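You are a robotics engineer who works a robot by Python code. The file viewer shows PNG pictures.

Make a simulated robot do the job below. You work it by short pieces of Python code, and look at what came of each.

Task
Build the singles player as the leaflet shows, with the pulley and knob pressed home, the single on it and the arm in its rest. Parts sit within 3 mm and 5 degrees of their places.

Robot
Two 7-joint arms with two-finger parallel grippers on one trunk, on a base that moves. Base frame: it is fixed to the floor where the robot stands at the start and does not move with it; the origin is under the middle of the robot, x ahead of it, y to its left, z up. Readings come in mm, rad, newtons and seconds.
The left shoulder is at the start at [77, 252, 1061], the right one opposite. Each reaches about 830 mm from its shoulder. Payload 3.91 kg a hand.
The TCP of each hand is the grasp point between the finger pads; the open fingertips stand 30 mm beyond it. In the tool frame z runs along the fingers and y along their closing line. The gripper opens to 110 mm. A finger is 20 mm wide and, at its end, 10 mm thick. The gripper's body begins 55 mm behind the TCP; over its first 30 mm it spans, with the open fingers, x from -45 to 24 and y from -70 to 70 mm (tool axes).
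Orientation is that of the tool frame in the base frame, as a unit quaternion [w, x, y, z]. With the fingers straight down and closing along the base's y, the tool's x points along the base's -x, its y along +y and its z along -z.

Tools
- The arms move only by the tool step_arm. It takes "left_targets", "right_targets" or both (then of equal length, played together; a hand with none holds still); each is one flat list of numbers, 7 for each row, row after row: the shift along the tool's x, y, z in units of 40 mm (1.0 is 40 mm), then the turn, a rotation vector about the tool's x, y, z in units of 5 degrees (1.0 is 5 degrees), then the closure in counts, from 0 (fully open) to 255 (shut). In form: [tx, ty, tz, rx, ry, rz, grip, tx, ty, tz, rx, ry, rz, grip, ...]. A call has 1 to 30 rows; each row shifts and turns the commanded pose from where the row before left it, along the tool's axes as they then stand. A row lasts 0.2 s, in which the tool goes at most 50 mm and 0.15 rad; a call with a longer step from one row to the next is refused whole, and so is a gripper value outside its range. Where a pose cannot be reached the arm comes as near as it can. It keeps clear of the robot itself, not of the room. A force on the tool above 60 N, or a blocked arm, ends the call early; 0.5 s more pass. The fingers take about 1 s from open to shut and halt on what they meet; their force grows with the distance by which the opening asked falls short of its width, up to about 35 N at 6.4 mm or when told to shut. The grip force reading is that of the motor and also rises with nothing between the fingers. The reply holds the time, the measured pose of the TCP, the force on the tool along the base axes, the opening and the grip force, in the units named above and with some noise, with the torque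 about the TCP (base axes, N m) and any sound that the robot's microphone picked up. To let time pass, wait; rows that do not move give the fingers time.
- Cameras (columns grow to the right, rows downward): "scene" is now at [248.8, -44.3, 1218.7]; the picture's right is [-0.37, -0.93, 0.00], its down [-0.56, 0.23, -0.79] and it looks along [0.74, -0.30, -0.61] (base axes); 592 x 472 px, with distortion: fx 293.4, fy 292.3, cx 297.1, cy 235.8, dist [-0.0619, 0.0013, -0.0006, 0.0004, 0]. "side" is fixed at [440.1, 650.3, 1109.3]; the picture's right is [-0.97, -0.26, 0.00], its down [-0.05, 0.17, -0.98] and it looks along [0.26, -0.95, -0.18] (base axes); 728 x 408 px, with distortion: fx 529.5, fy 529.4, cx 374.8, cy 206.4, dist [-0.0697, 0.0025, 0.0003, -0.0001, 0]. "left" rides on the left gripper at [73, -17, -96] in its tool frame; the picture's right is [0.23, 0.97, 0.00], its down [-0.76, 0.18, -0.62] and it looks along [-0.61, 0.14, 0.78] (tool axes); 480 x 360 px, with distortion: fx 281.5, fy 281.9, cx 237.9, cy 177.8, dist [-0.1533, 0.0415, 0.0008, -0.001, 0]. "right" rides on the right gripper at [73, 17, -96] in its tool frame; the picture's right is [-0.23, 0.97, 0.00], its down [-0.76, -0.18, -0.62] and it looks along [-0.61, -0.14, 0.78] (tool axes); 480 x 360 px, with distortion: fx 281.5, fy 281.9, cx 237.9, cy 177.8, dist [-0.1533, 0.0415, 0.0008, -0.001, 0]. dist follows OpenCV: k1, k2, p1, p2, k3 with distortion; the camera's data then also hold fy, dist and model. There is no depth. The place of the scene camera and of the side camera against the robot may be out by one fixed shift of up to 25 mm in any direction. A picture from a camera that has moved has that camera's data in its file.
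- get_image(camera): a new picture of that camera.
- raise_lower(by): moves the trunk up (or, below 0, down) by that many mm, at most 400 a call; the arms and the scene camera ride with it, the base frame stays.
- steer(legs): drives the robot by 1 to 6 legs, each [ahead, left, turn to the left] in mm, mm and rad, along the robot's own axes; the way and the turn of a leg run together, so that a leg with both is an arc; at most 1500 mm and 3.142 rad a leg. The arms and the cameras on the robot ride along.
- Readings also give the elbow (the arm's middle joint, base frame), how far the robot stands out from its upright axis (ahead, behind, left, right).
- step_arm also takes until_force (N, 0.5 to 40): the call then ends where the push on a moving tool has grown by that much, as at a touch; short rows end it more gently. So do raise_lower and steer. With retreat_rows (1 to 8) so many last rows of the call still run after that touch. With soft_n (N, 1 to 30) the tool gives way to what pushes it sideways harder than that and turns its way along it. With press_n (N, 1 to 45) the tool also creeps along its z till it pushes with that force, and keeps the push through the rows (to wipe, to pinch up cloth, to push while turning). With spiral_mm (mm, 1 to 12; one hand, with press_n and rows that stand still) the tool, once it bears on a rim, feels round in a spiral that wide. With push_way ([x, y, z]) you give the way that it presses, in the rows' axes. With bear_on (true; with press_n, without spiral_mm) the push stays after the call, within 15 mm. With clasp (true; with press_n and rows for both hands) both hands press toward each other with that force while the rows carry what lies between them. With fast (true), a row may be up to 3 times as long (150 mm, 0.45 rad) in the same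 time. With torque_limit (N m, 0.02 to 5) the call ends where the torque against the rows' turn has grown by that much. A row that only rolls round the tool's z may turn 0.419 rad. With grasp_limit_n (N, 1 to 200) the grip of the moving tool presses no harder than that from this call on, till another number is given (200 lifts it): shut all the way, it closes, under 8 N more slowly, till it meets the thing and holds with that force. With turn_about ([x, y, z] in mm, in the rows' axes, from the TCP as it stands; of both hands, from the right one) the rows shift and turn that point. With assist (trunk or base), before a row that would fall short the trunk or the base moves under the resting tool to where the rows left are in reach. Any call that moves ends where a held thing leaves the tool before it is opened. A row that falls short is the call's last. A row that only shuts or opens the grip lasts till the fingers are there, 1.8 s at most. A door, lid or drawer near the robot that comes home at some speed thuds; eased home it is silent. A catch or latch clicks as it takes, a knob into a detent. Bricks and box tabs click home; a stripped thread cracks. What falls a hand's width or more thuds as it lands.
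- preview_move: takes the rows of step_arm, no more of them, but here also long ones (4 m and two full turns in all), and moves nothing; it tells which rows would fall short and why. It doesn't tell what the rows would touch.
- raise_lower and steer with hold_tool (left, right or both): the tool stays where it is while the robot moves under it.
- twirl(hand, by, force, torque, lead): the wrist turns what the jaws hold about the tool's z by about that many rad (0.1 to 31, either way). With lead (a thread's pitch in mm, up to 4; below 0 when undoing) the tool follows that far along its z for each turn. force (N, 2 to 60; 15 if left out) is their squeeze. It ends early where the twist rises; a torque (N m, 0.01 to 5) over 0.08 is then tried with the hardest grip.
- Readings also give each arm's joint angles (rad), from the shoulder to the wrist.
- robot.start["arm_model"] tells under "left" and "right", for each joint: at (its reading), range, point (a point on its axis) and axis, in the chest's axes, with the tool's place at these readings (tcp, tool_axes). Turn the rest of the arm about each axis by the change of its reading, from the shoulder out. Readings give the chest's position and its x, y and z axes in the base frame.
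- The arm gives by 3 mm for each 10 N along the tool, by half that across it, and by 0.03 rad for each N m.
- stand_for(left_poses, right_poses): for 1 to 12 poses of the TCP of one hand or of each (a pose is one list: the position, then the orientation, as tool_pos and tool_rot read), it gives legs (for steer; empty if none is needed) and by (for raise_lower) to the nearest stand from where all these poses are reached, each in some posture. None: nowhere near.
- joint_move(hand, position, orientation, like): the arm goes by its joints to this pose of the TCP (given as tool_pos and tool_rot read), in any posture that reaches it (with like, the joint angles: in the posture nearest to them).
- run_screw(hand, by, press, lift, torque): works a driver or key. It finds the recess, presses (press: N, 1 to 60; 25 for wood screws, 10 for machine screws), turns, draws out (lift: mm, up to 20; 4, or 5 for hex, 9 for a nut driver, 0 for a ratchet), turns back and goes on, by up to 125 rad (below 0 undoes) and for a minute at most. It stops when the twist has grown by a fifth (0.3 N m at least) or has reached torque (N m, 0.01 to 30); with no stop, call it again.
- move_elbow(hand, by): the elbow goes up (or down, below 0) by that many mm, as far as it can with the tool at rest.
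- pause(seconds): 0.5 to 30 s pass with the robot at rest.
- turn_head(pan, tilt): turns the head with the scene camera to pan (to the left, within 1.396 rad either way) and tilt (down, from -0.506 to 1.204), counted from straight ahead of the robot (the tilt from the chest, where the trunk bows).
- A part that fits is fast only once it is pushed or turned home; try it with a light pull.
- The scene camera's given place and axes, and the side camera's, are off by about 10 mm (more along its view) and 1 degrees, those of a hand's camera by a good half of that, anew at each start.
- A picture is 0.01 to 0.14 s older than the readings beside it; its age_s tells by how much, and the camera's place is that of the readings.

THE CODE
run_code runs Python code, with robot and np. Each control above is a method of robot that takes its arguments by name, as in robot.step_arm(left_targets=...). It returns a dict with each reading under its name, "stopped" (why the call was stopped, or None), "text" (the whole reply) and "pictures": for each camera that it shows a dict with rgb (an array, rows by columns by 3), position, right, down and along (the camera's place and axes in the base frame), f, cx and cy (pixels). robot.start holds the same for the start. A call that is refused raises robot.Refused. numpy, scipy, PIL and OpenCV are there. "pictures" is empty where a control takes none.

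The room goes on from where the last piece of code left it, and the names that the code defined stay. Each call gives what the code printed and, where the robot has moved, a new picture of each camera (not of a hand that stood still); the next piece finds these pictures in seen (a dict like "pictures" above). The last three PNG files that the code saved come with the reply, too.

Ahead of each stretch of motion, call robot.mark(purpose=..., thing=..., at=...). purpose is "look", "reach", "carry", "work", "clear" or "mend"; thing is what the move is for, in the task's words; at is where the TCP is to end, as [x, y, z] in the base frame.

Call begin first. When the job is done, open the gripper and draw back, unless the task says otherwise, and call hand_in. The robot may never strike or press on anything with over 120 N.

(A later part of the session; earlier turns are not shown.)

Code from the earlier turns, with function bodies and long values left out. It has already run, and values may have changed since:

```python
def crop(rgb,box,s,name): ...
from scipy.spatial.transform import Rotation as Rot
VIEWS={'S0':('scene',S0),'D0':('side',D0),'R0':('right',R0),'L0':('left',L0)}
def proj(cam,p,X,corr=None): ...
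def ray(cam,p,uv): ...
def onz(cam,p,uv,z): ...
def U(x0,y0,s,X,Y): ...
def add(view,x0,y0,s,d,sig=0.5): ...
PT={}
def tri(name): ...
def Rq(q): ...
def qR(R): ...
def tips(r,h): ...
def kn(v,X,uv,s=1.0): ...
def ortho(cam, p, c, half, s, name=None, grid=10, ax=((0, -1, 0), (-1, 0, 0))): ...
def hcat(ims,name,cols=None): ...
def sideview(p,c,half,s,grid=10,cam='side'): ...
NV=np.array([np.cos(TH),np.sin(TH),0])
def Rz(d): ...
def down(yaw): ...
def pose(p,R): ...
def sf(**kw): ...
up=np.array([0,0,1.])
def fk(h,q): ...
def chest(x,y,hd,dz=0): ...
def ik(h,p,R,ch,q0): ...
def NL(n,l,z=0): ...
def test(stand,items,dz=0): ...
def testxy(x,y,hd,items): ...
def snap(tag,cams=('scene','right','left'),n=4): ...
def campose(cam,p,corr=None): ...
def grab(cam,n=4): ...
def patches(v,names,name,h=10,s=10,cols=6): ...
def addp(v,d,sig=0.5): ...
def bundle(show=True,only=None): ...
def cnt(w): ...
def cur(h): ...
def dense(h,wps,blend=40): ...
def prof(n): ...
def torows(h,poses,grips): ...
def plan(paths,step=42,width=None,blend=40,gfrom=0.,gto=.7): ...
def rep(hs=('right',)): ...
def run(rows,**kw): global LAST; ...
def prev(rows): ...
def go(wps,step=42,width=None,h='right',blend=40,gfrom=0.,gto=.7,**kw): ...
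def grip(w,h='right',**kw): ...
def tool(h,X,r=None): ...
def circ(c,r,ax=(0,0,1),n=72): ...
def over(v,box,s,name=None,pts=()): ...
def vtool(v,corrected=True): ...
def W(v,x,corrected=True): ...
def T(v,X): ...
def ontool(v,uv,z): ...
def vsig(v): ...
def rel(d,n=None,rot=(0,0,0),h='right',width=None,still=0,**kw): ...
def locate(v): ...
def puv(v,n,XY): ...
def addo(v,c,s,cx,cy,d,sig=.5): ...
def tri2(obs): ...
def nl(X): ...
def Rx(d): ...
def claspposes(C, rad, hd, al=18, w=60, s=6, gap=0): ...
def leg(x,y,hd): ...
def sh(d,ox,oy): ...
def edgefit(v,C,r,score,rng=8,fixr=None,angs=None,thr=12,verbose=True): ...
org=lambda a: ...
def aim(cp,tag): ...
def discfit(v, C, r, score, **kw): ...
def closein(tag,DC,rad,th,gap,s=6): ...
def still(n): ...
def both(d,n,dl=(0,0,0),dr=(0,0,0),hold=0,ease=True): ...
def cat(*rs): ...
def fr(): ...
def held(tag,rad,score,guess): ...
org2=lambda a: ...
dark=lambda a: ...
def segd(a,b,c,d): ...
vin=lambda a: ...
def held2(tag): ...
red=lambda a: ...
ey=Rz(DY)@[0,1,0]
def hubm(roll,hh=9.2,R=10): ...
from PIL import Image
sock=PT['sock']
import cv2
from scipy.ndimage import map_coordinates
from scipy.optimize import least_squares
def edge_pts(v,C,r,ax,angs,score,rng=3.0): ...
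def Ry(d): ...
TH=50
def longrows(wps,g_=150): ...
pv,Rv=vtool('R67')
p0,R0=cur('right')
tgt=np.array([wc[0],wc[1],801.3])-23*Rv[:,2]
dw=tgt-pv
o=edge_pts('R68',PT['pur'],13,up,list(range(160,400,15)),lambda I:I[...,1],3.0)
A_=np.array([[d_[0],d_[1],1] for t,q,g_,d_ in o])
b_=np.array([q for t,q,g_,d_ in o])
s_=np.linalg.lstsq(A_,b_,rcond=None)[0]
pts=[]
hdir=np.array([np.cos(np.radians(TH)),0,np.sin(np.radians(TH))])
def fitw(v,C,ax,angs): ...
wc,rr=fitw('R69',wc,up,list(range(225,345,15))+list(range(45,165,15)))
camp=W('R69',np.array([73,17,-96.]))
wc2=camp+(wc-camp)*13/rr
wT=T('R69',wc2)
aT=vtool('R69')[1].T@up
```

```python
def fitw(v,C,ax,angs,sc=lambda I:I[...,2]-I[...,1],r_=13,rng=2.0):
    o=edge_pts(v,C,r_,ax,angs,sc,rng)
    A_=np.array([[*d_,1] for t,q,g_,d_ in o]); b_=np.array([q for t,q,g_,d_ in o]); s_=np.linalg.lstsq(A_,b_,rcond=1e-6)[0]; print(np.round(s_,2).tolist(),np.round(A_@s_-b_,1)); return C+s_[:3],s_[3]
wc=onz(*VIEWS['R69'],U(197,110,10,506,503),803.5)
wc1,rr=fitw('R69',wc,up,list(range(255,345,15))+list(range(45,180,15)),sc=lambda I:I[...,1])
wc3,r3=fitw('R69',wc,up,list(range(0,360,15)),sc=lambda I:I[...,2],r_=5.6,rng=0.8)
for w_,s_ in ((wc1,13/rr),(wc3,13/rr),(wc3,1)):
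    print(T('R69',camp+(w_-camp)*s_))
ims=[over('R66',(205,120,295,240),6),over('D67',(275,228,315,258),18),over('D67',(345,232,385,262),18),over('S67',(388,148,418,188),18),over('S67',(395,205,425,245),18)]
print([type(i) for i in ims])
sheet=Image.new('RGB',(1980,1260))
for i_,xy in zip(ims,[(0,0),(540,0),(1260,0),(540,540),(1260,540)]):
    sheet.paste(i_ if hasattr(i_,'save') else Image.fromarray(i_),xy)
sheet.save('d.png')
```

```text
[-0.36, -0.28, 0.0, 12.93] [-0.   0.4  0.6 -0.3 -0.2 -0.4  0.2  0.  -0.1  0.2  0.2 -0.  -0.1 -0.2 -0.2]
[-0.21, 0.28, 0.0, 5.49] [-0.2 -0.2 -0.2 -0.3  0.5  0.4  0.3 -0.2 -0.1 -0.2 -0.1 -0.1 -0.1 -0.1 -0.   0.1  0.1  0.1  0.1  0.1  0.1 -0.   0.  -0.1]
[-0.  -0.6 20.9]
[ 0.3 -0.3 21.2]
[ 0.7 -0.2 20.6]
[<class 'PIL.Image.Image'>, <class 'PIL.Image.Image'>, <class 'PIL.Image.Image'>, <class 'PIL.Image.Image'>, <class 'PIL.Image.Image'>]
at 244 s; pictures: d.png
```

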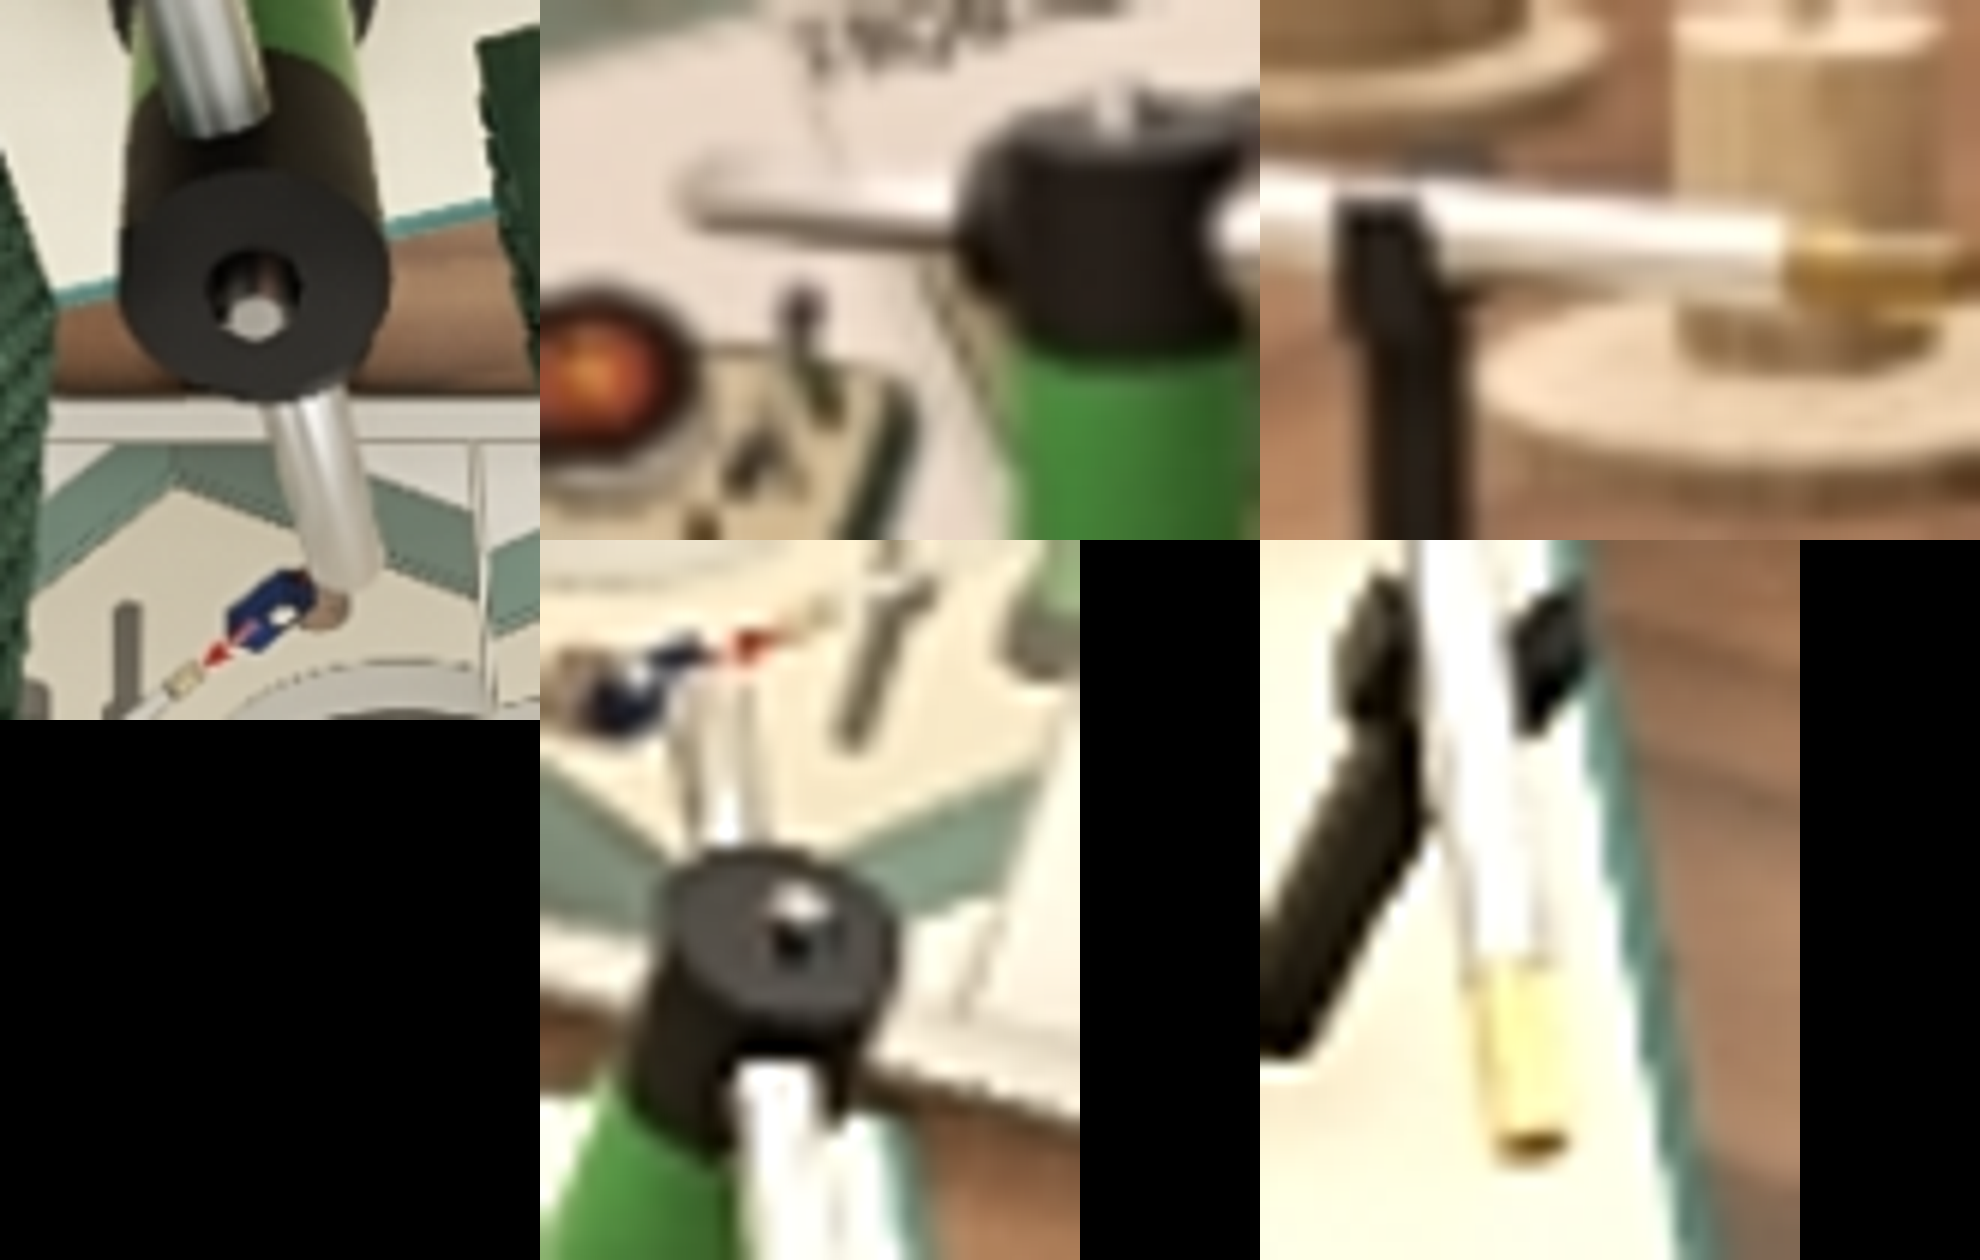

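```python
wT=np.array([0.6,-0.1,20.6])
HUB=np.array([751.2,-111.4,885.0])
AY,AP=-5.1,0.7
adir=np.array([np.cos(np.radians(AY))*np.cos(np.radians(AP)),np.sin(np.radians(AY))*np.cos(np.radians(AP)),np.sin(np.radians(AP))])
Rpl=down(AY)@Ry(-(90-50.3)-AP)
print(np.degrees(np.arccos((Rpl@aT)@(-adir))))
def wpose(s,dz=0): return HUB+s*adir+dz*up-Rpl@wT
p0,R0=cur('right')
robot.mark(purpose='carry',thing='counterweight',at=wpose(14).tolist())
wps=[(p0+up*50,R0),(np.array([520,-400,925.]),down(-45)@Ry(15)),(wpose(66,50)-45*ey,Rpl),(wpose(68,22),Rpl),(wpose(57),Rpl)]
rows=plan({'right':wps},step=40,blend=30)
prev(rows)
r=run(rows)
robot.pause(seconds=0.5)
snap(70,('right','side','scene'))
VIEWS['S70'][1]['_v']=VIEWS['S46'][1]['_v']
sideview(VIEWS['D70'][1],HUB+44*adir,(55,35),11,5).save('b.png')
pts=list(circ(HUB+9*up,11,n=36))+list(circ(HUB+44*adir,3.5,adir,12))+[HUB+s_*adir for s_ in range(-60,60,5)]+list(circ(W('R70',wT),5.5,vtool('R70')[1]@aT,18))
over('R70',(177,40,317,200),7,'a.png',pts)
```

```text
0.04036367722546693
22 rows: every row is in reach
right [ 791.7 -115.3  899.3] rpy [  0.  -40.4  -4.8] F [0.8, -1.0, 0.8] T [-0.02, 0.01, -0.04] w 24.9 g 26.9 q [1.62, 0.62, -1.31, 1.79, -2.55, 1.38, -1.94]
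t 248.4 stopped None []
at 249 s; pictures: scene, right, side, b.png, a.png
```

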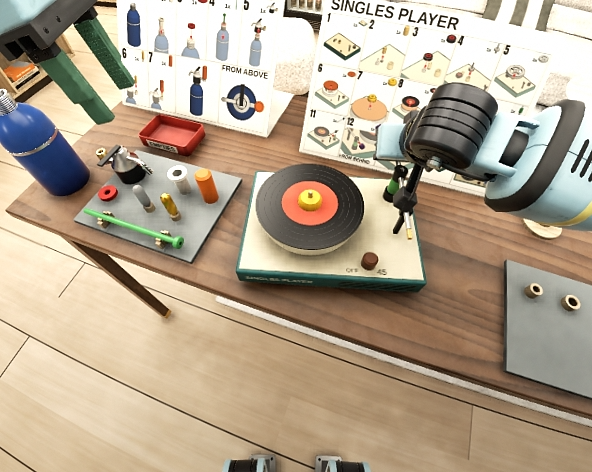

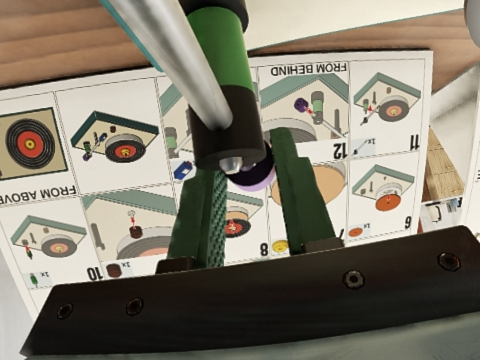

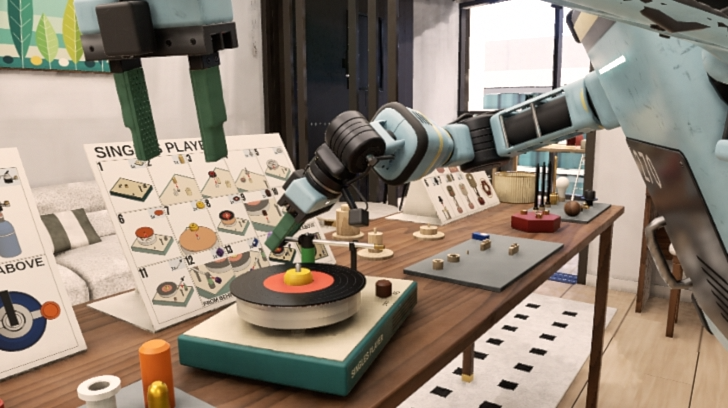

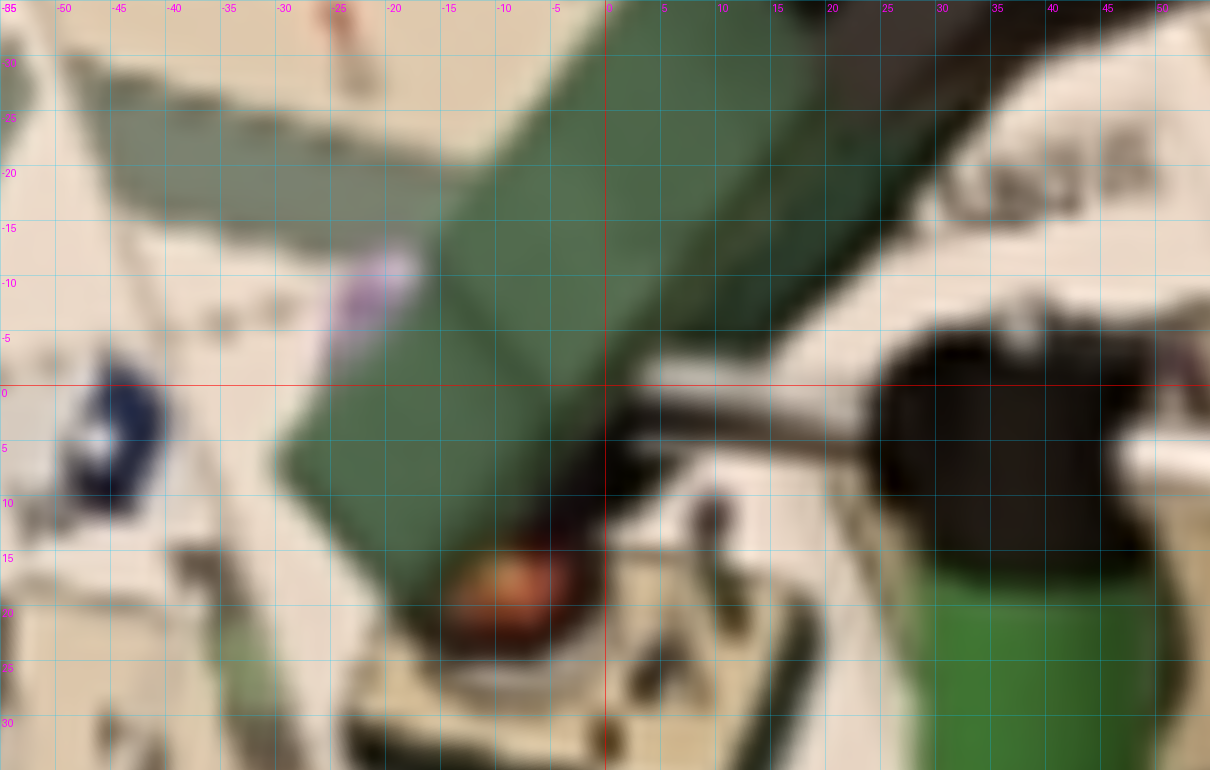

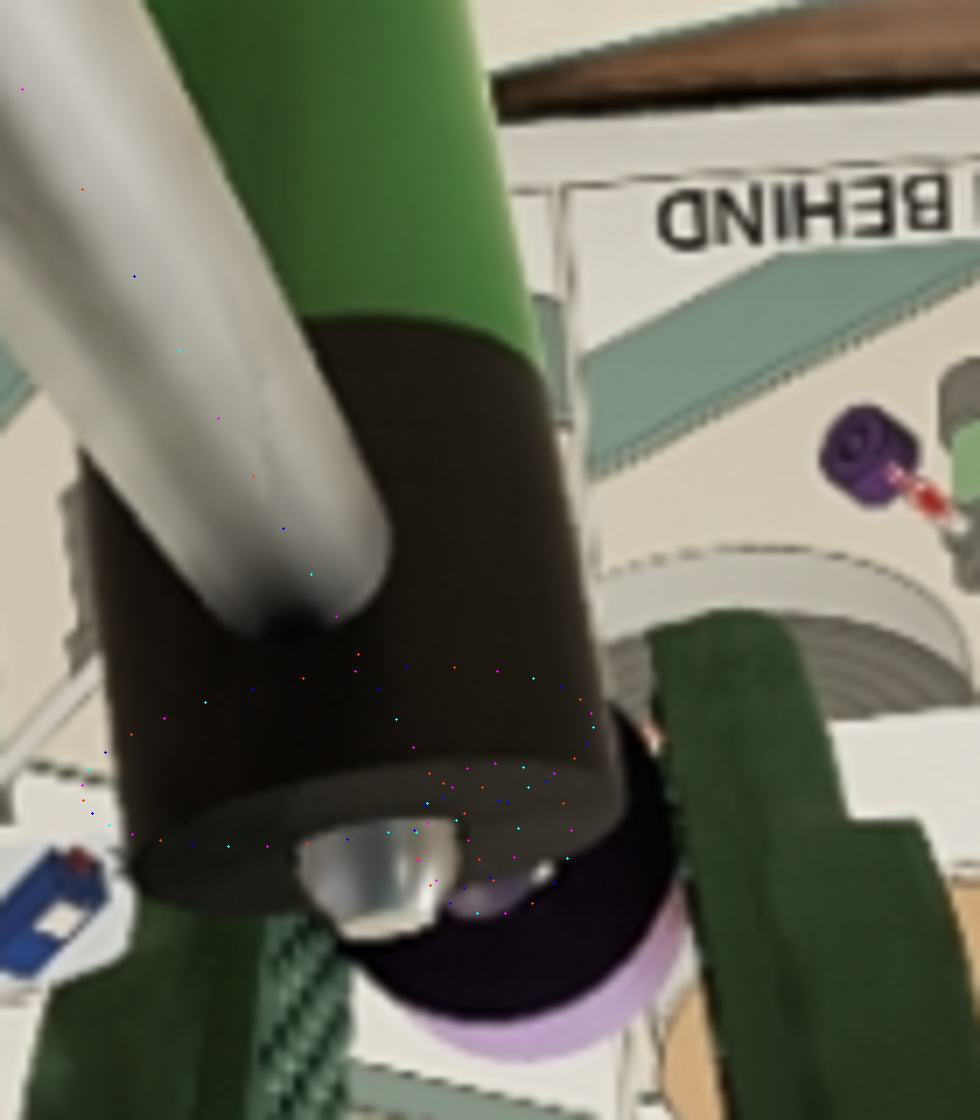

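```python
print(vtool('R70')[0],cur('right')[0],np.degrees(Rot.from_matrix(vtool('R70')[1]@cur('right')[1].T).as_rotvec()))
o_,d_=ray(*VIEWS['R70'],(238,178)); print('cam in tool',T('R70',o_),'cam',o_)
def fingerpts(v,w):
    pts=[]
    for y_ in (-w/2-10,-w/2,w/2,w/2+10):
        for x_ in (-10,10):
            for z_ in (30,24,18,12,6): 
                if z_==30 or y_>w/2+1 or (y_<-w/2-1 and x_>0): pts.append(W(v,np.array([x_,y_,z_*1.])))
    return pts
ax_=vtool('R70')[1]@aT
pts=fingerpts('R70',25)+list(circ(W('R70',wT-18*aT),13,ax_,24))+list(circ(W('R70',wT),13,ax_,24))+list(circ(HUB+9*up,11,n=12))+list(circ(HUB-9*up,11,n=12))+[HUB+s_*adir for s_ in (44,40,35,30,25,20,-15,-20,-25,-30)]
over('D70',(255,215,325,265),20,'b.png',pts)
over('R70',(140,0,300,200),6,'a.png',list(circ(HUB+9*up,11,n=36))+list(circ(HUB-9*up,11,n=36))+list(circ(sock,13,n=36))+[PT['dBR']+(PT['dBL']-PT['dBR'])*t for t in np.linspace(0,0.5,40)])
Image.fromarray(VIEWS['R70'][1]['rgb']).resize((1440,1080),Image.LANCZOS).save('c.png')
```

```text
[ 791.8 -114.2  899.4] [ 791.7 -115.3  899.3] [-0.1  0.1 -0. ]
cam in tool [ 77.6  13.5 -93.8] cam [673.5 -90.7 920.7]
at 249 s; pictures: b.png, a.png, c.png
```

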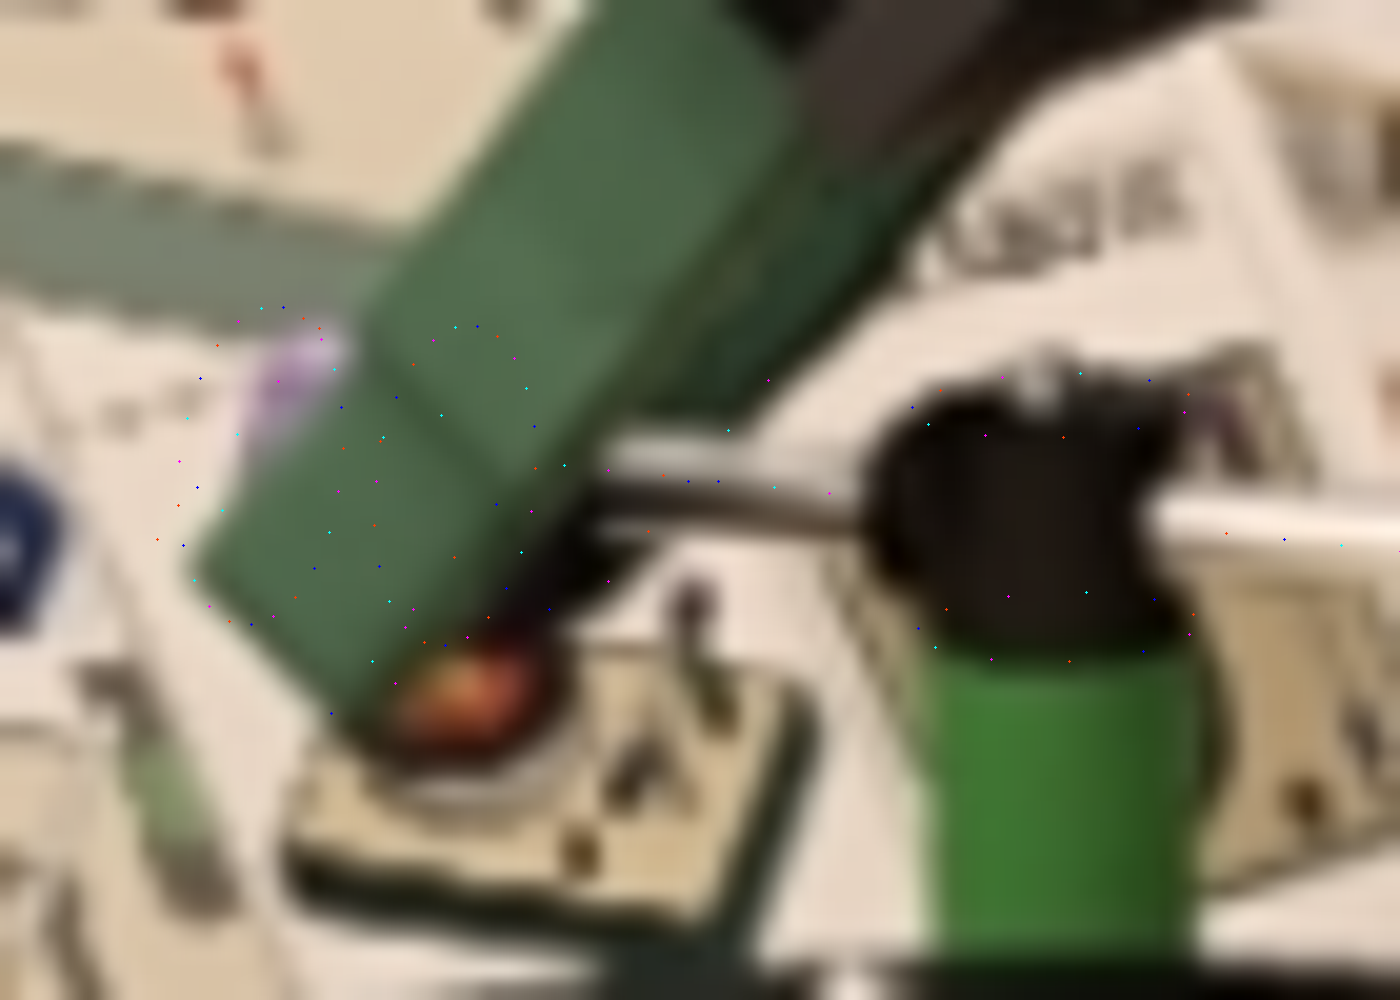

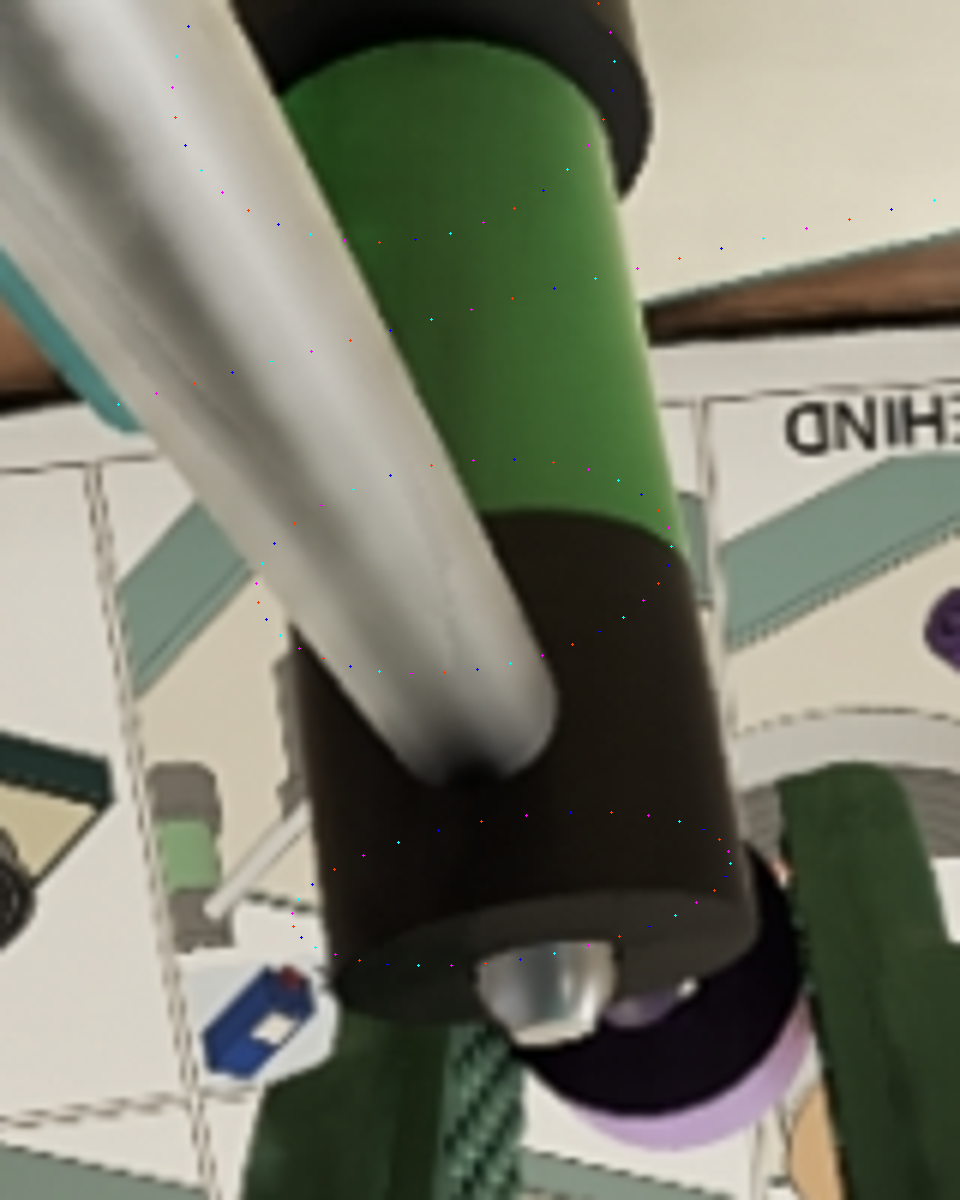

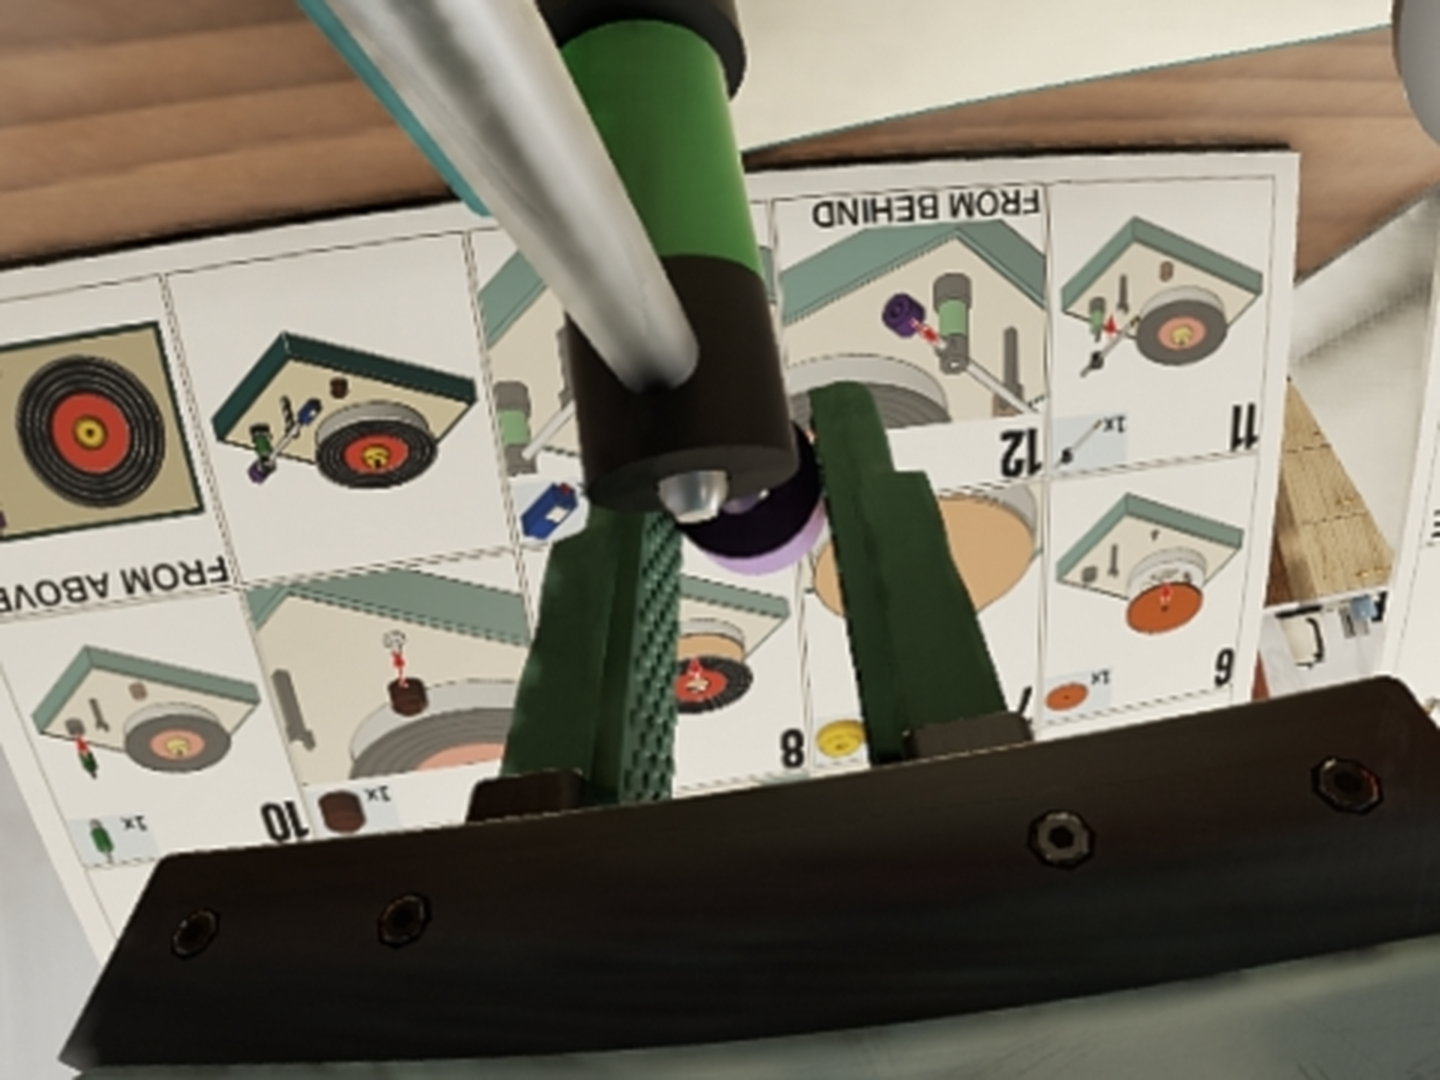

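```python
def rays(v,uvs): 
    return [ray(*VIEWS[v],uv) for uv in uvs]
def d_line(o,d,C,a_):
    n=np.cross(d,a_); n/=np.linalg.norm(n); return abs((C-o)@n)
def d_circ(o,d,C,a_,r_):
    P=np.array(circ(C,r_,a_,720))-o; d=d/np.linalg.norm(d)
    dd=np.linalg.norm(np.cross(P,d),axis=1).min()
    t=((C-o)@a_)/(d@a_); return dd*np.sign(np.linalg.norm(o+t*d-C)-r_)
u7=lambda L:[U(177,40,7,*q) for q in L]
F_={'top':u7([(133,880),(626,795),(200,908),(280,910),(520,865),(580,840),(200,828),(300,788),(400,767),(500,757),(580,763)]),
    'bot':u7([(310,318),(380,313),(450,322),(510,347)]),
    'sil':u7([(548,390),(600,650),(85,480),(126,850)]),
    'tube':u7([(147,0),(300,315),(385,510),(0,340),(100,480),(215,620)])+[U(140,0,6,230,0),U(140,0,6,0,243)]}
def refine(v,uv,nrm,k=1.6):
    I=VIEWS[v][1]['rgb'].astype(float); ts=np.linspace(-k-1.5,k+1.5,63); P=np.array(uv)[None]+ts[:,None]*np.array(nrm)[None]
    S=np.stack([map_coordinates((I[...,c]/255)**1.0,[P[:,1],P[:,0]],order=3,mode='nearest') for c in range(3)],1)
    g_=np.linalg.norm(np.gradient(S,axis=0),axis=1); m=np.abs(ts)<=k; j=np.argmax(g_*m); w=np.clip(g_-0.6*g_[j],0,None)*(np.abs(ts-ts[j])<1.5)
    return np.array(uv)+nrm*(ts*w).sum()/w.sum()
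def armres(x,v,F_):
    C=x[:3]; yaw,pit,roll=x[3:6]; Ht,Hb,rt=x[6:9]
    Ra=Rz(yaw)@Ry(-pit)@Rx(roll); a_=Ra[:,0]; u_=Ra[:,2]
    res=[d_circ(o,d,C+Ht*u_,u_,11) for o,d in rays(v,F_['top'])]
    res+=[d_circ(o,d,C-Hb*u_,u_,11) for o,d in rays(v,F_['bot'])]
    res+=[d_line(o,d,C,u_)-11 for o,d in rays(v,F_['sil'])]
    res+=[d_line(o,d,C,a_)-rt for o,d in rays(v,F_['tube'])]
    return np.array(res)
def armfit(v,F_,x0,sym=0.1):
    f=lambda x,F_:np.r_[armres(x,v,F_)/0.12,(x[3]+5.1)/1,(x[4]-0.7)/1,x[5]/1.5,(x[6]-x[7])/sym,(x[8]-4)/0.2]
    for it in range(2):
        s=least_squares(f,x0,args=(F_,),diff_step=None,x_scale=1,method='trf',loss='soft_l1'); x0=s.x
        if it==0:
            G={}
            for k_ in F_:
                G[k_]=[]
                for uv in F_[k_]:
                    E={q:[] for q in F_}; E[k_]=[np.array(uv)+e for e in ([.3,0],[-.3,0],[0,.3],[0,-.3])]
                    rr_=armres(x0,v,E); n=np.array([rr_[0]-rr_[1],rr_[2]-rr_[3]]); n/=np.linalg.norm(n)
                    G[k_].append(refine(v,uv,n))
            F_=G
    print(np.round(x0,2).tolist(),np.round(armres(x0,v,F_),1))
    return x0,F_
x70,F70=armfit('R70',F_,np.r_[HUB+[0,1,3],-5.1,0.7,0,9.5,9.5,4])
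x70b,_=armfit('R70',F_,np.r_[HUB+[0,1,3],-5.1,0.7,0,9.5,9.5,4],sym=3)
for x in (x70,x70b):
    Ra=Rz(x[3])@Ry(-x[4])
    print('face in arm frame',Ra.T@(W('R70',wT)-x[:3]),'axis',np.degrees(Ra.T@vtool('R70')[1]@aT))
ax_=vtool('R70')[1]@aT
over('R70',(215,130,285,200),14,'a.png',list(circ(W('R70',wT),13,ax_,48))+list(circ(W('R70',wT),5.5,ax_,24))+list(circ(W('R70',wT-18*aT),13,ax_,48)))
```

```text
[754.03, -111.07, 887.08, -5.26, -0.26, -0.24, 9.87, 9.87, 4.04] [-0.1  0.1 -0.1 -0.   0.1  0.1 -0.1 -0.   0.   0.  -0.   0.  -0.   0.  -0.  -0.  -0.1 -0.   0.5 -0.   0.   0.  -0.   0.  -0.1  0.   0. ]
[754.01, -111.07, 886.98, -5.2, -0.26, -0.24, 9.98, 9.75, 4.06] [-0.1  0.1 -0.1 -0.   0.1  0.1 -0.1 -0.   0.   0.  -0.   0.   0.   0.  -0.  -0.  -0.1 -0.   0.5  0.   0.  -0.  -0.   0.  -0.   0.   0. ]
face in arm frame [50.8  0.4 -3.6] axis [-57.3  -0.4  -0.9]
face in arm frame [50.8  0.3 -3.4] axis [-57.3  -0.4  -0.9]
at 249 s; pictures: a.png
```

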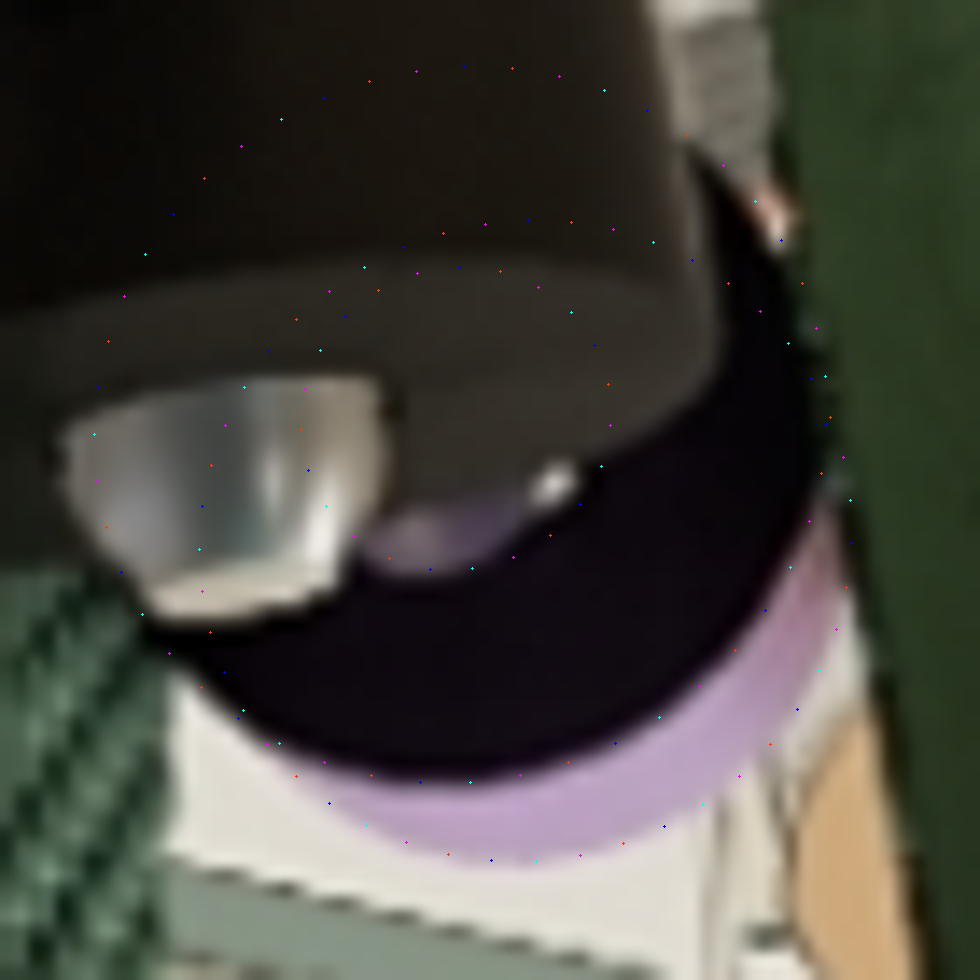

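```python
x=x70; Ra=Rz(x[3])@Ry(-x[4]); a_=Ra[:,0]
over('R70',(230,145,270,185),24,'a.png',list(circ(x[:3]+44*a_,2.7,a_,24))+list(circ(x[:3]+42*a_,4,a_,36)))
dv=HUB-x[:3]
pts=[q+dv for q in fingerpts('R70',25)+list(circ(W('R70',wT-18*aT),13,ax_,24))]+[HUB+s_*a_ for s_ in (44,40,35,30,25,20,-15,-20,-25,-30)]
over('D70',(255,215,325,265),20,'b.png',pts)
over('R61',(235,175,275,225),16,'c.png',list(circ(PT['arear']-2*NV,4,NV,24))+list(circ(PT['arear'],2.7,NV,24))+list(circ(PT['arear']-20*NV,4,NV,24)))
```

```text
at 249 s; pictures: a.png, b.png, c.png
```

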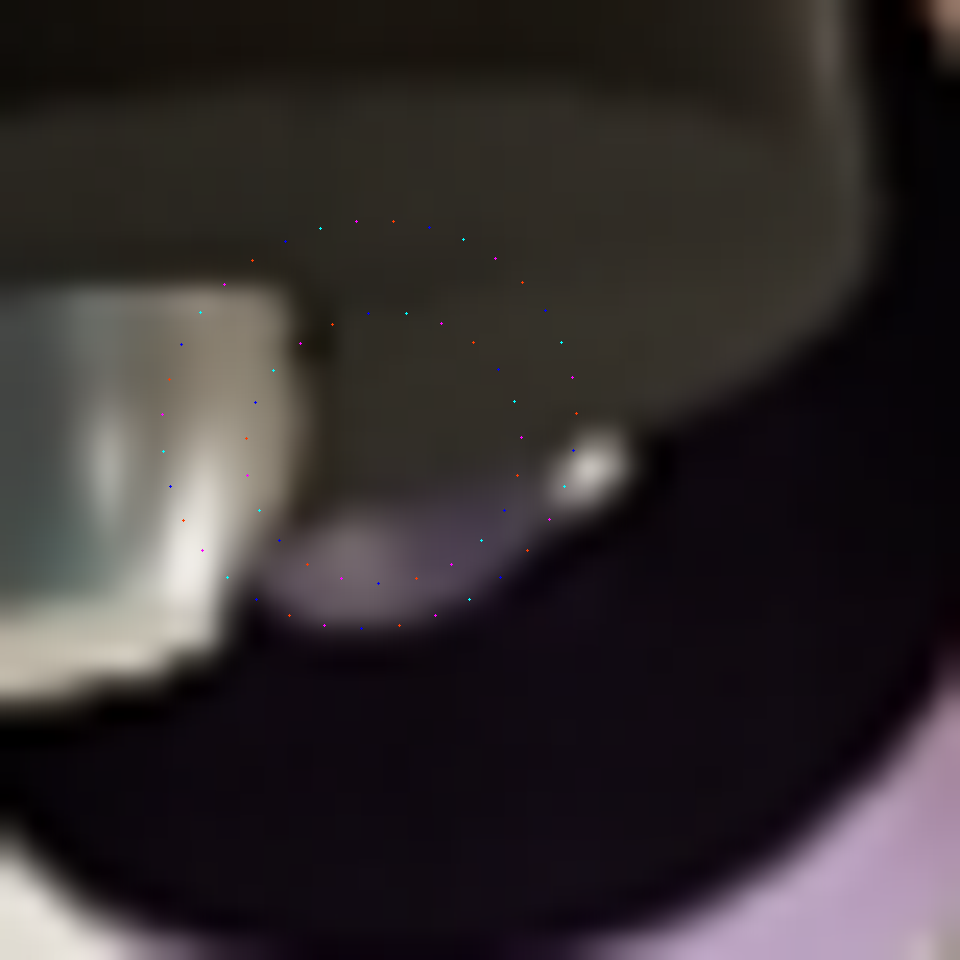

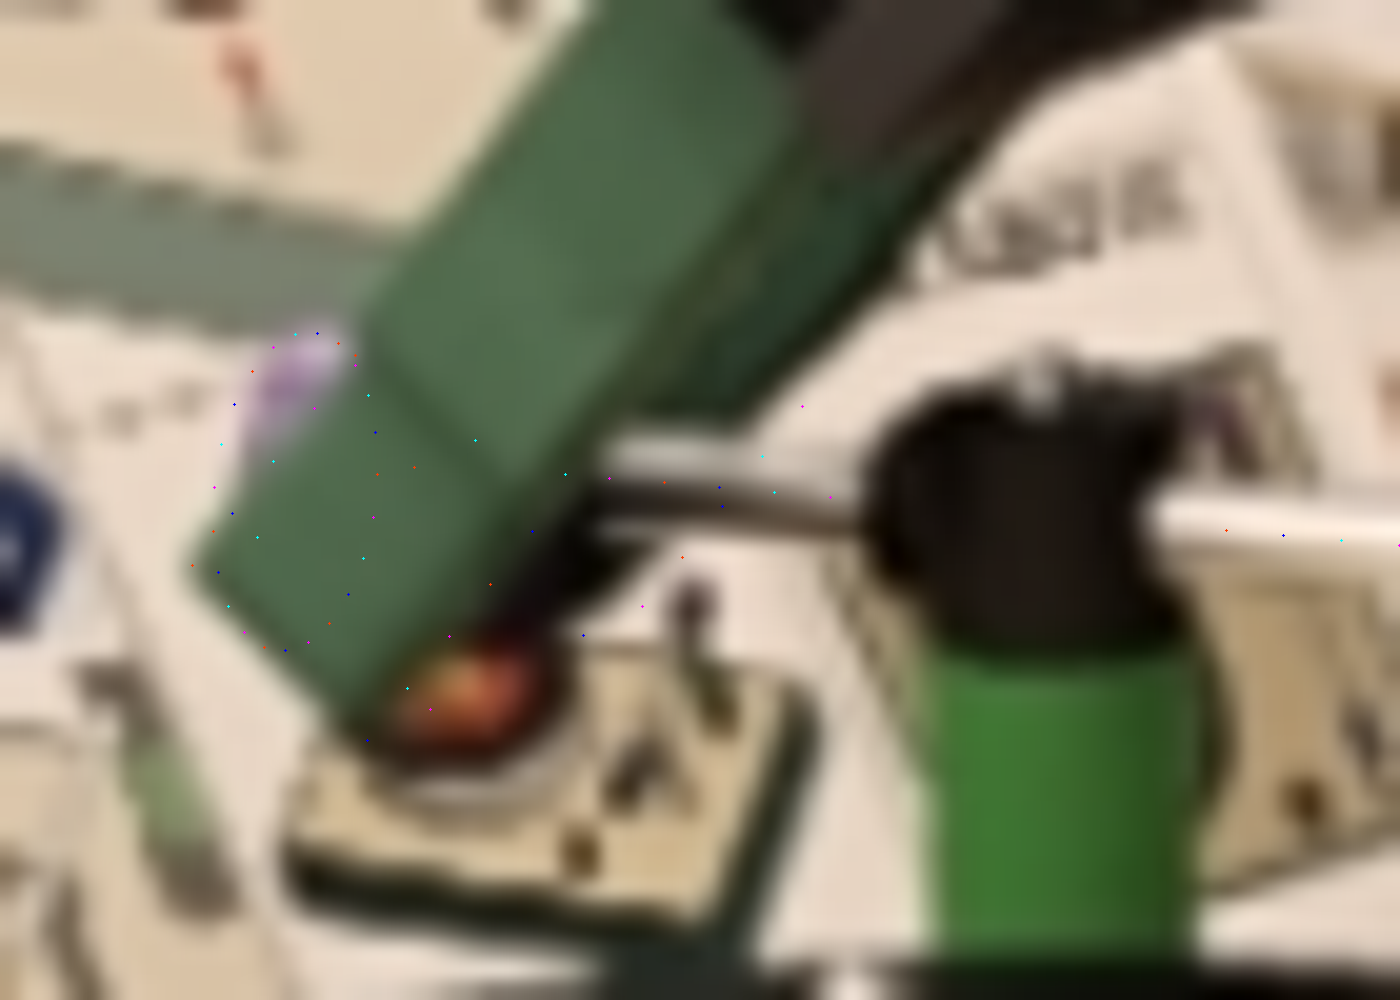

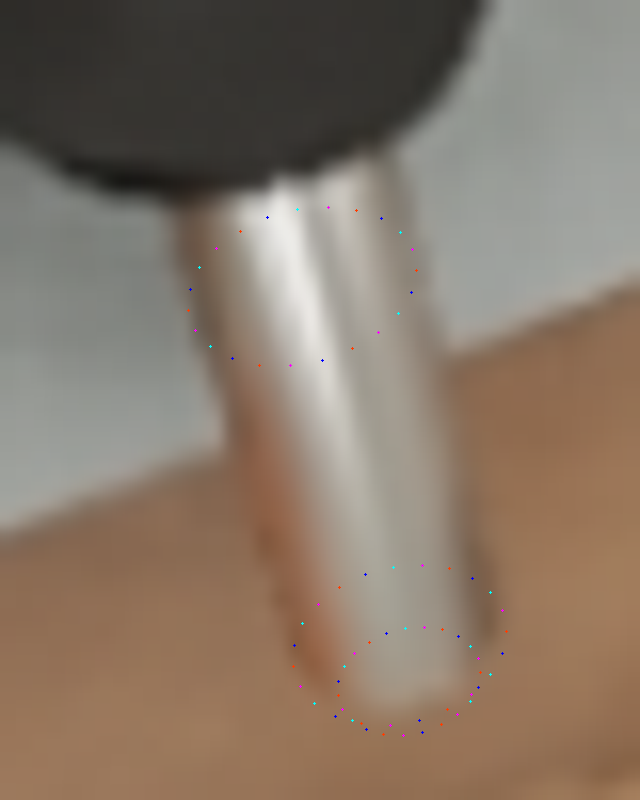

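```python
wT=wT+vtool('R70')[1].T@np.array([0,-0.15,0.2])
pv,Rv=vtool('R70')
Rn=Rv@Ry(0.8)
pn=x[:3]+47.0*a_-Rn@wT
print(Rv.T@(pn-pv),pn-pv)
rel(Rv.T@(pn-pv),n=2,rot=(0,0.8,0),still=2)
snap(71,('right','side'))
def autoF(v,x,vold,xold,Fold):
    # carry the features over to a new view
    G={}
    Ra=Rz(xold[3])@Ry(-xold[4])@Rx(xold[5]); a_=Ra[:,0]; u_=Ra[:,2]; C=xold[:3]
    for k_ in Fold:
        G[k_]=[]
        for o,d in rays(vold,Fold[k_]):
            if k_ in('top','bot'):
                Cc=C+(xold[6] if k_=='top' else -xold[7])*u_; P=np.array(circ(Cc,11,u_,720)); X=P[np.argmin(np.linalg.norm(np.cross(P-o,d),axis=1))]
            else:
                b_=u_ if k_=='sil' else a_
                t=np.linalg.lstsq(np.c_[d,-b_],C-o,rcond=None)[0]; X=o+t[0]*d
            G[k_].append((X-C,np.ravel(proj(*VIEWS[vold],X))))
    # template shift
    out={k_:[] for k_ in G}
    A=cv2.cvtColor(VIEWS[vold][1]['rgb'],cv2.COLOR_RGB2GRAY); B=cv2.cvtColor(VIEWS[v][1]['rgb'],cv2.COLOR_RGB2GRAY)
    c=np.ravel(proj(*VIEWS[vold],C+12*u_)).round().astype(int)
    tp=A[c[1]-14:c[1]+9,c[0]-14:c[0]+9]; m=cv2.matchTemplate(B[c[1]-44:c[1]+39,c[0]-44:c[0]+39],tp,cv2.TM_CCOEFF_NORMED)
    j=np.unravel_index(m.argmax(),m.shape); sh=np.array([j[1]-30,j[0]-30])
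    uvn=np.ravel(proj(*VIEWS[vold],C+12*u_))+sh
    o,d=ray(*VIEWS[v],uvn); d=d/np.linalg.norm(d); Xp=x[:3]+12*u_; Cn=o+((Xp-o)@d)*d-12*u_
    for k_ in G:
        for X,_ in G[k_]:
            uv=np.ravel(proj(*VIEWS[v],Cn+X))
            if uv[1]>2: out[k_].append(uv)
    return out,np.r_[Cn,x[3:]]
F_,x0=autoF('R71',x70,'R70',x70,F70)
x71,F71=armfit('R71',F_,x0)
x=x71; Ra=Rz(x[3])@Ry(-x[4]); a_=Ra[:,0]
print('face in arm frame',np.round(Ra.T@(W('R71',wT)-x[:3]),2).tolist(),'axis',np.degrees(Ra.T@vtool('R71')[1]@aT))
ax_=vtool('R71')[1]@aT
over('R71',(177,40,317,200),7,'a.png',list(circ(x[:3]+9.9*up,11,n=36))+list(circ(x[:3]-9.9*up,11,n=36))+list(circ(x[:3]+42*a_,4,a_,24))+list(circ(W('R71',wT),13,ax_,36)))
sideview(VIEWS['D71'][1],HUB-30*adir,(130,60),5,10).save('b.png')
```

```text
[ 0.4 -0.2 -5. ] [-3.6  0.1  3.5]
right [ 788.7 -115.7  903.7] rpy [ -0.  -39.6  -4.6] F [-0.6, 0.2, -0.7] T [-0.01, -0.01, 0.01] w 24.9 g 26.4 q [1.62, 0.62, -1.3, 1.79, -2.53, 1.4, -1.94]
t 249.7 stopped None ['left_mean force: [-0.39, 0.12, -0.07]', 'right_mean force: [-0.13, -0.35, -0.86]']
[753.85, -111.93, 887.04, -5.23, -0.01, -0.28, 9.81, 9.81, 4.01] [-0.   0.4  0.  -0.  -0.   0.  -0.   0.  -0.1  0.   0.  -0.4  0.1  0.1 -0.  -0.1 -0.2 -0.1  0.7  0.1  0.  -0.1 -0.1  0.1 -0.1  0.1]
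face in arm frame [48.34, -0.2, -0.57] axis [-57.3  -0.3   0.1]
at 250 s; pictures: scene, right, side, a.png, b.png
```

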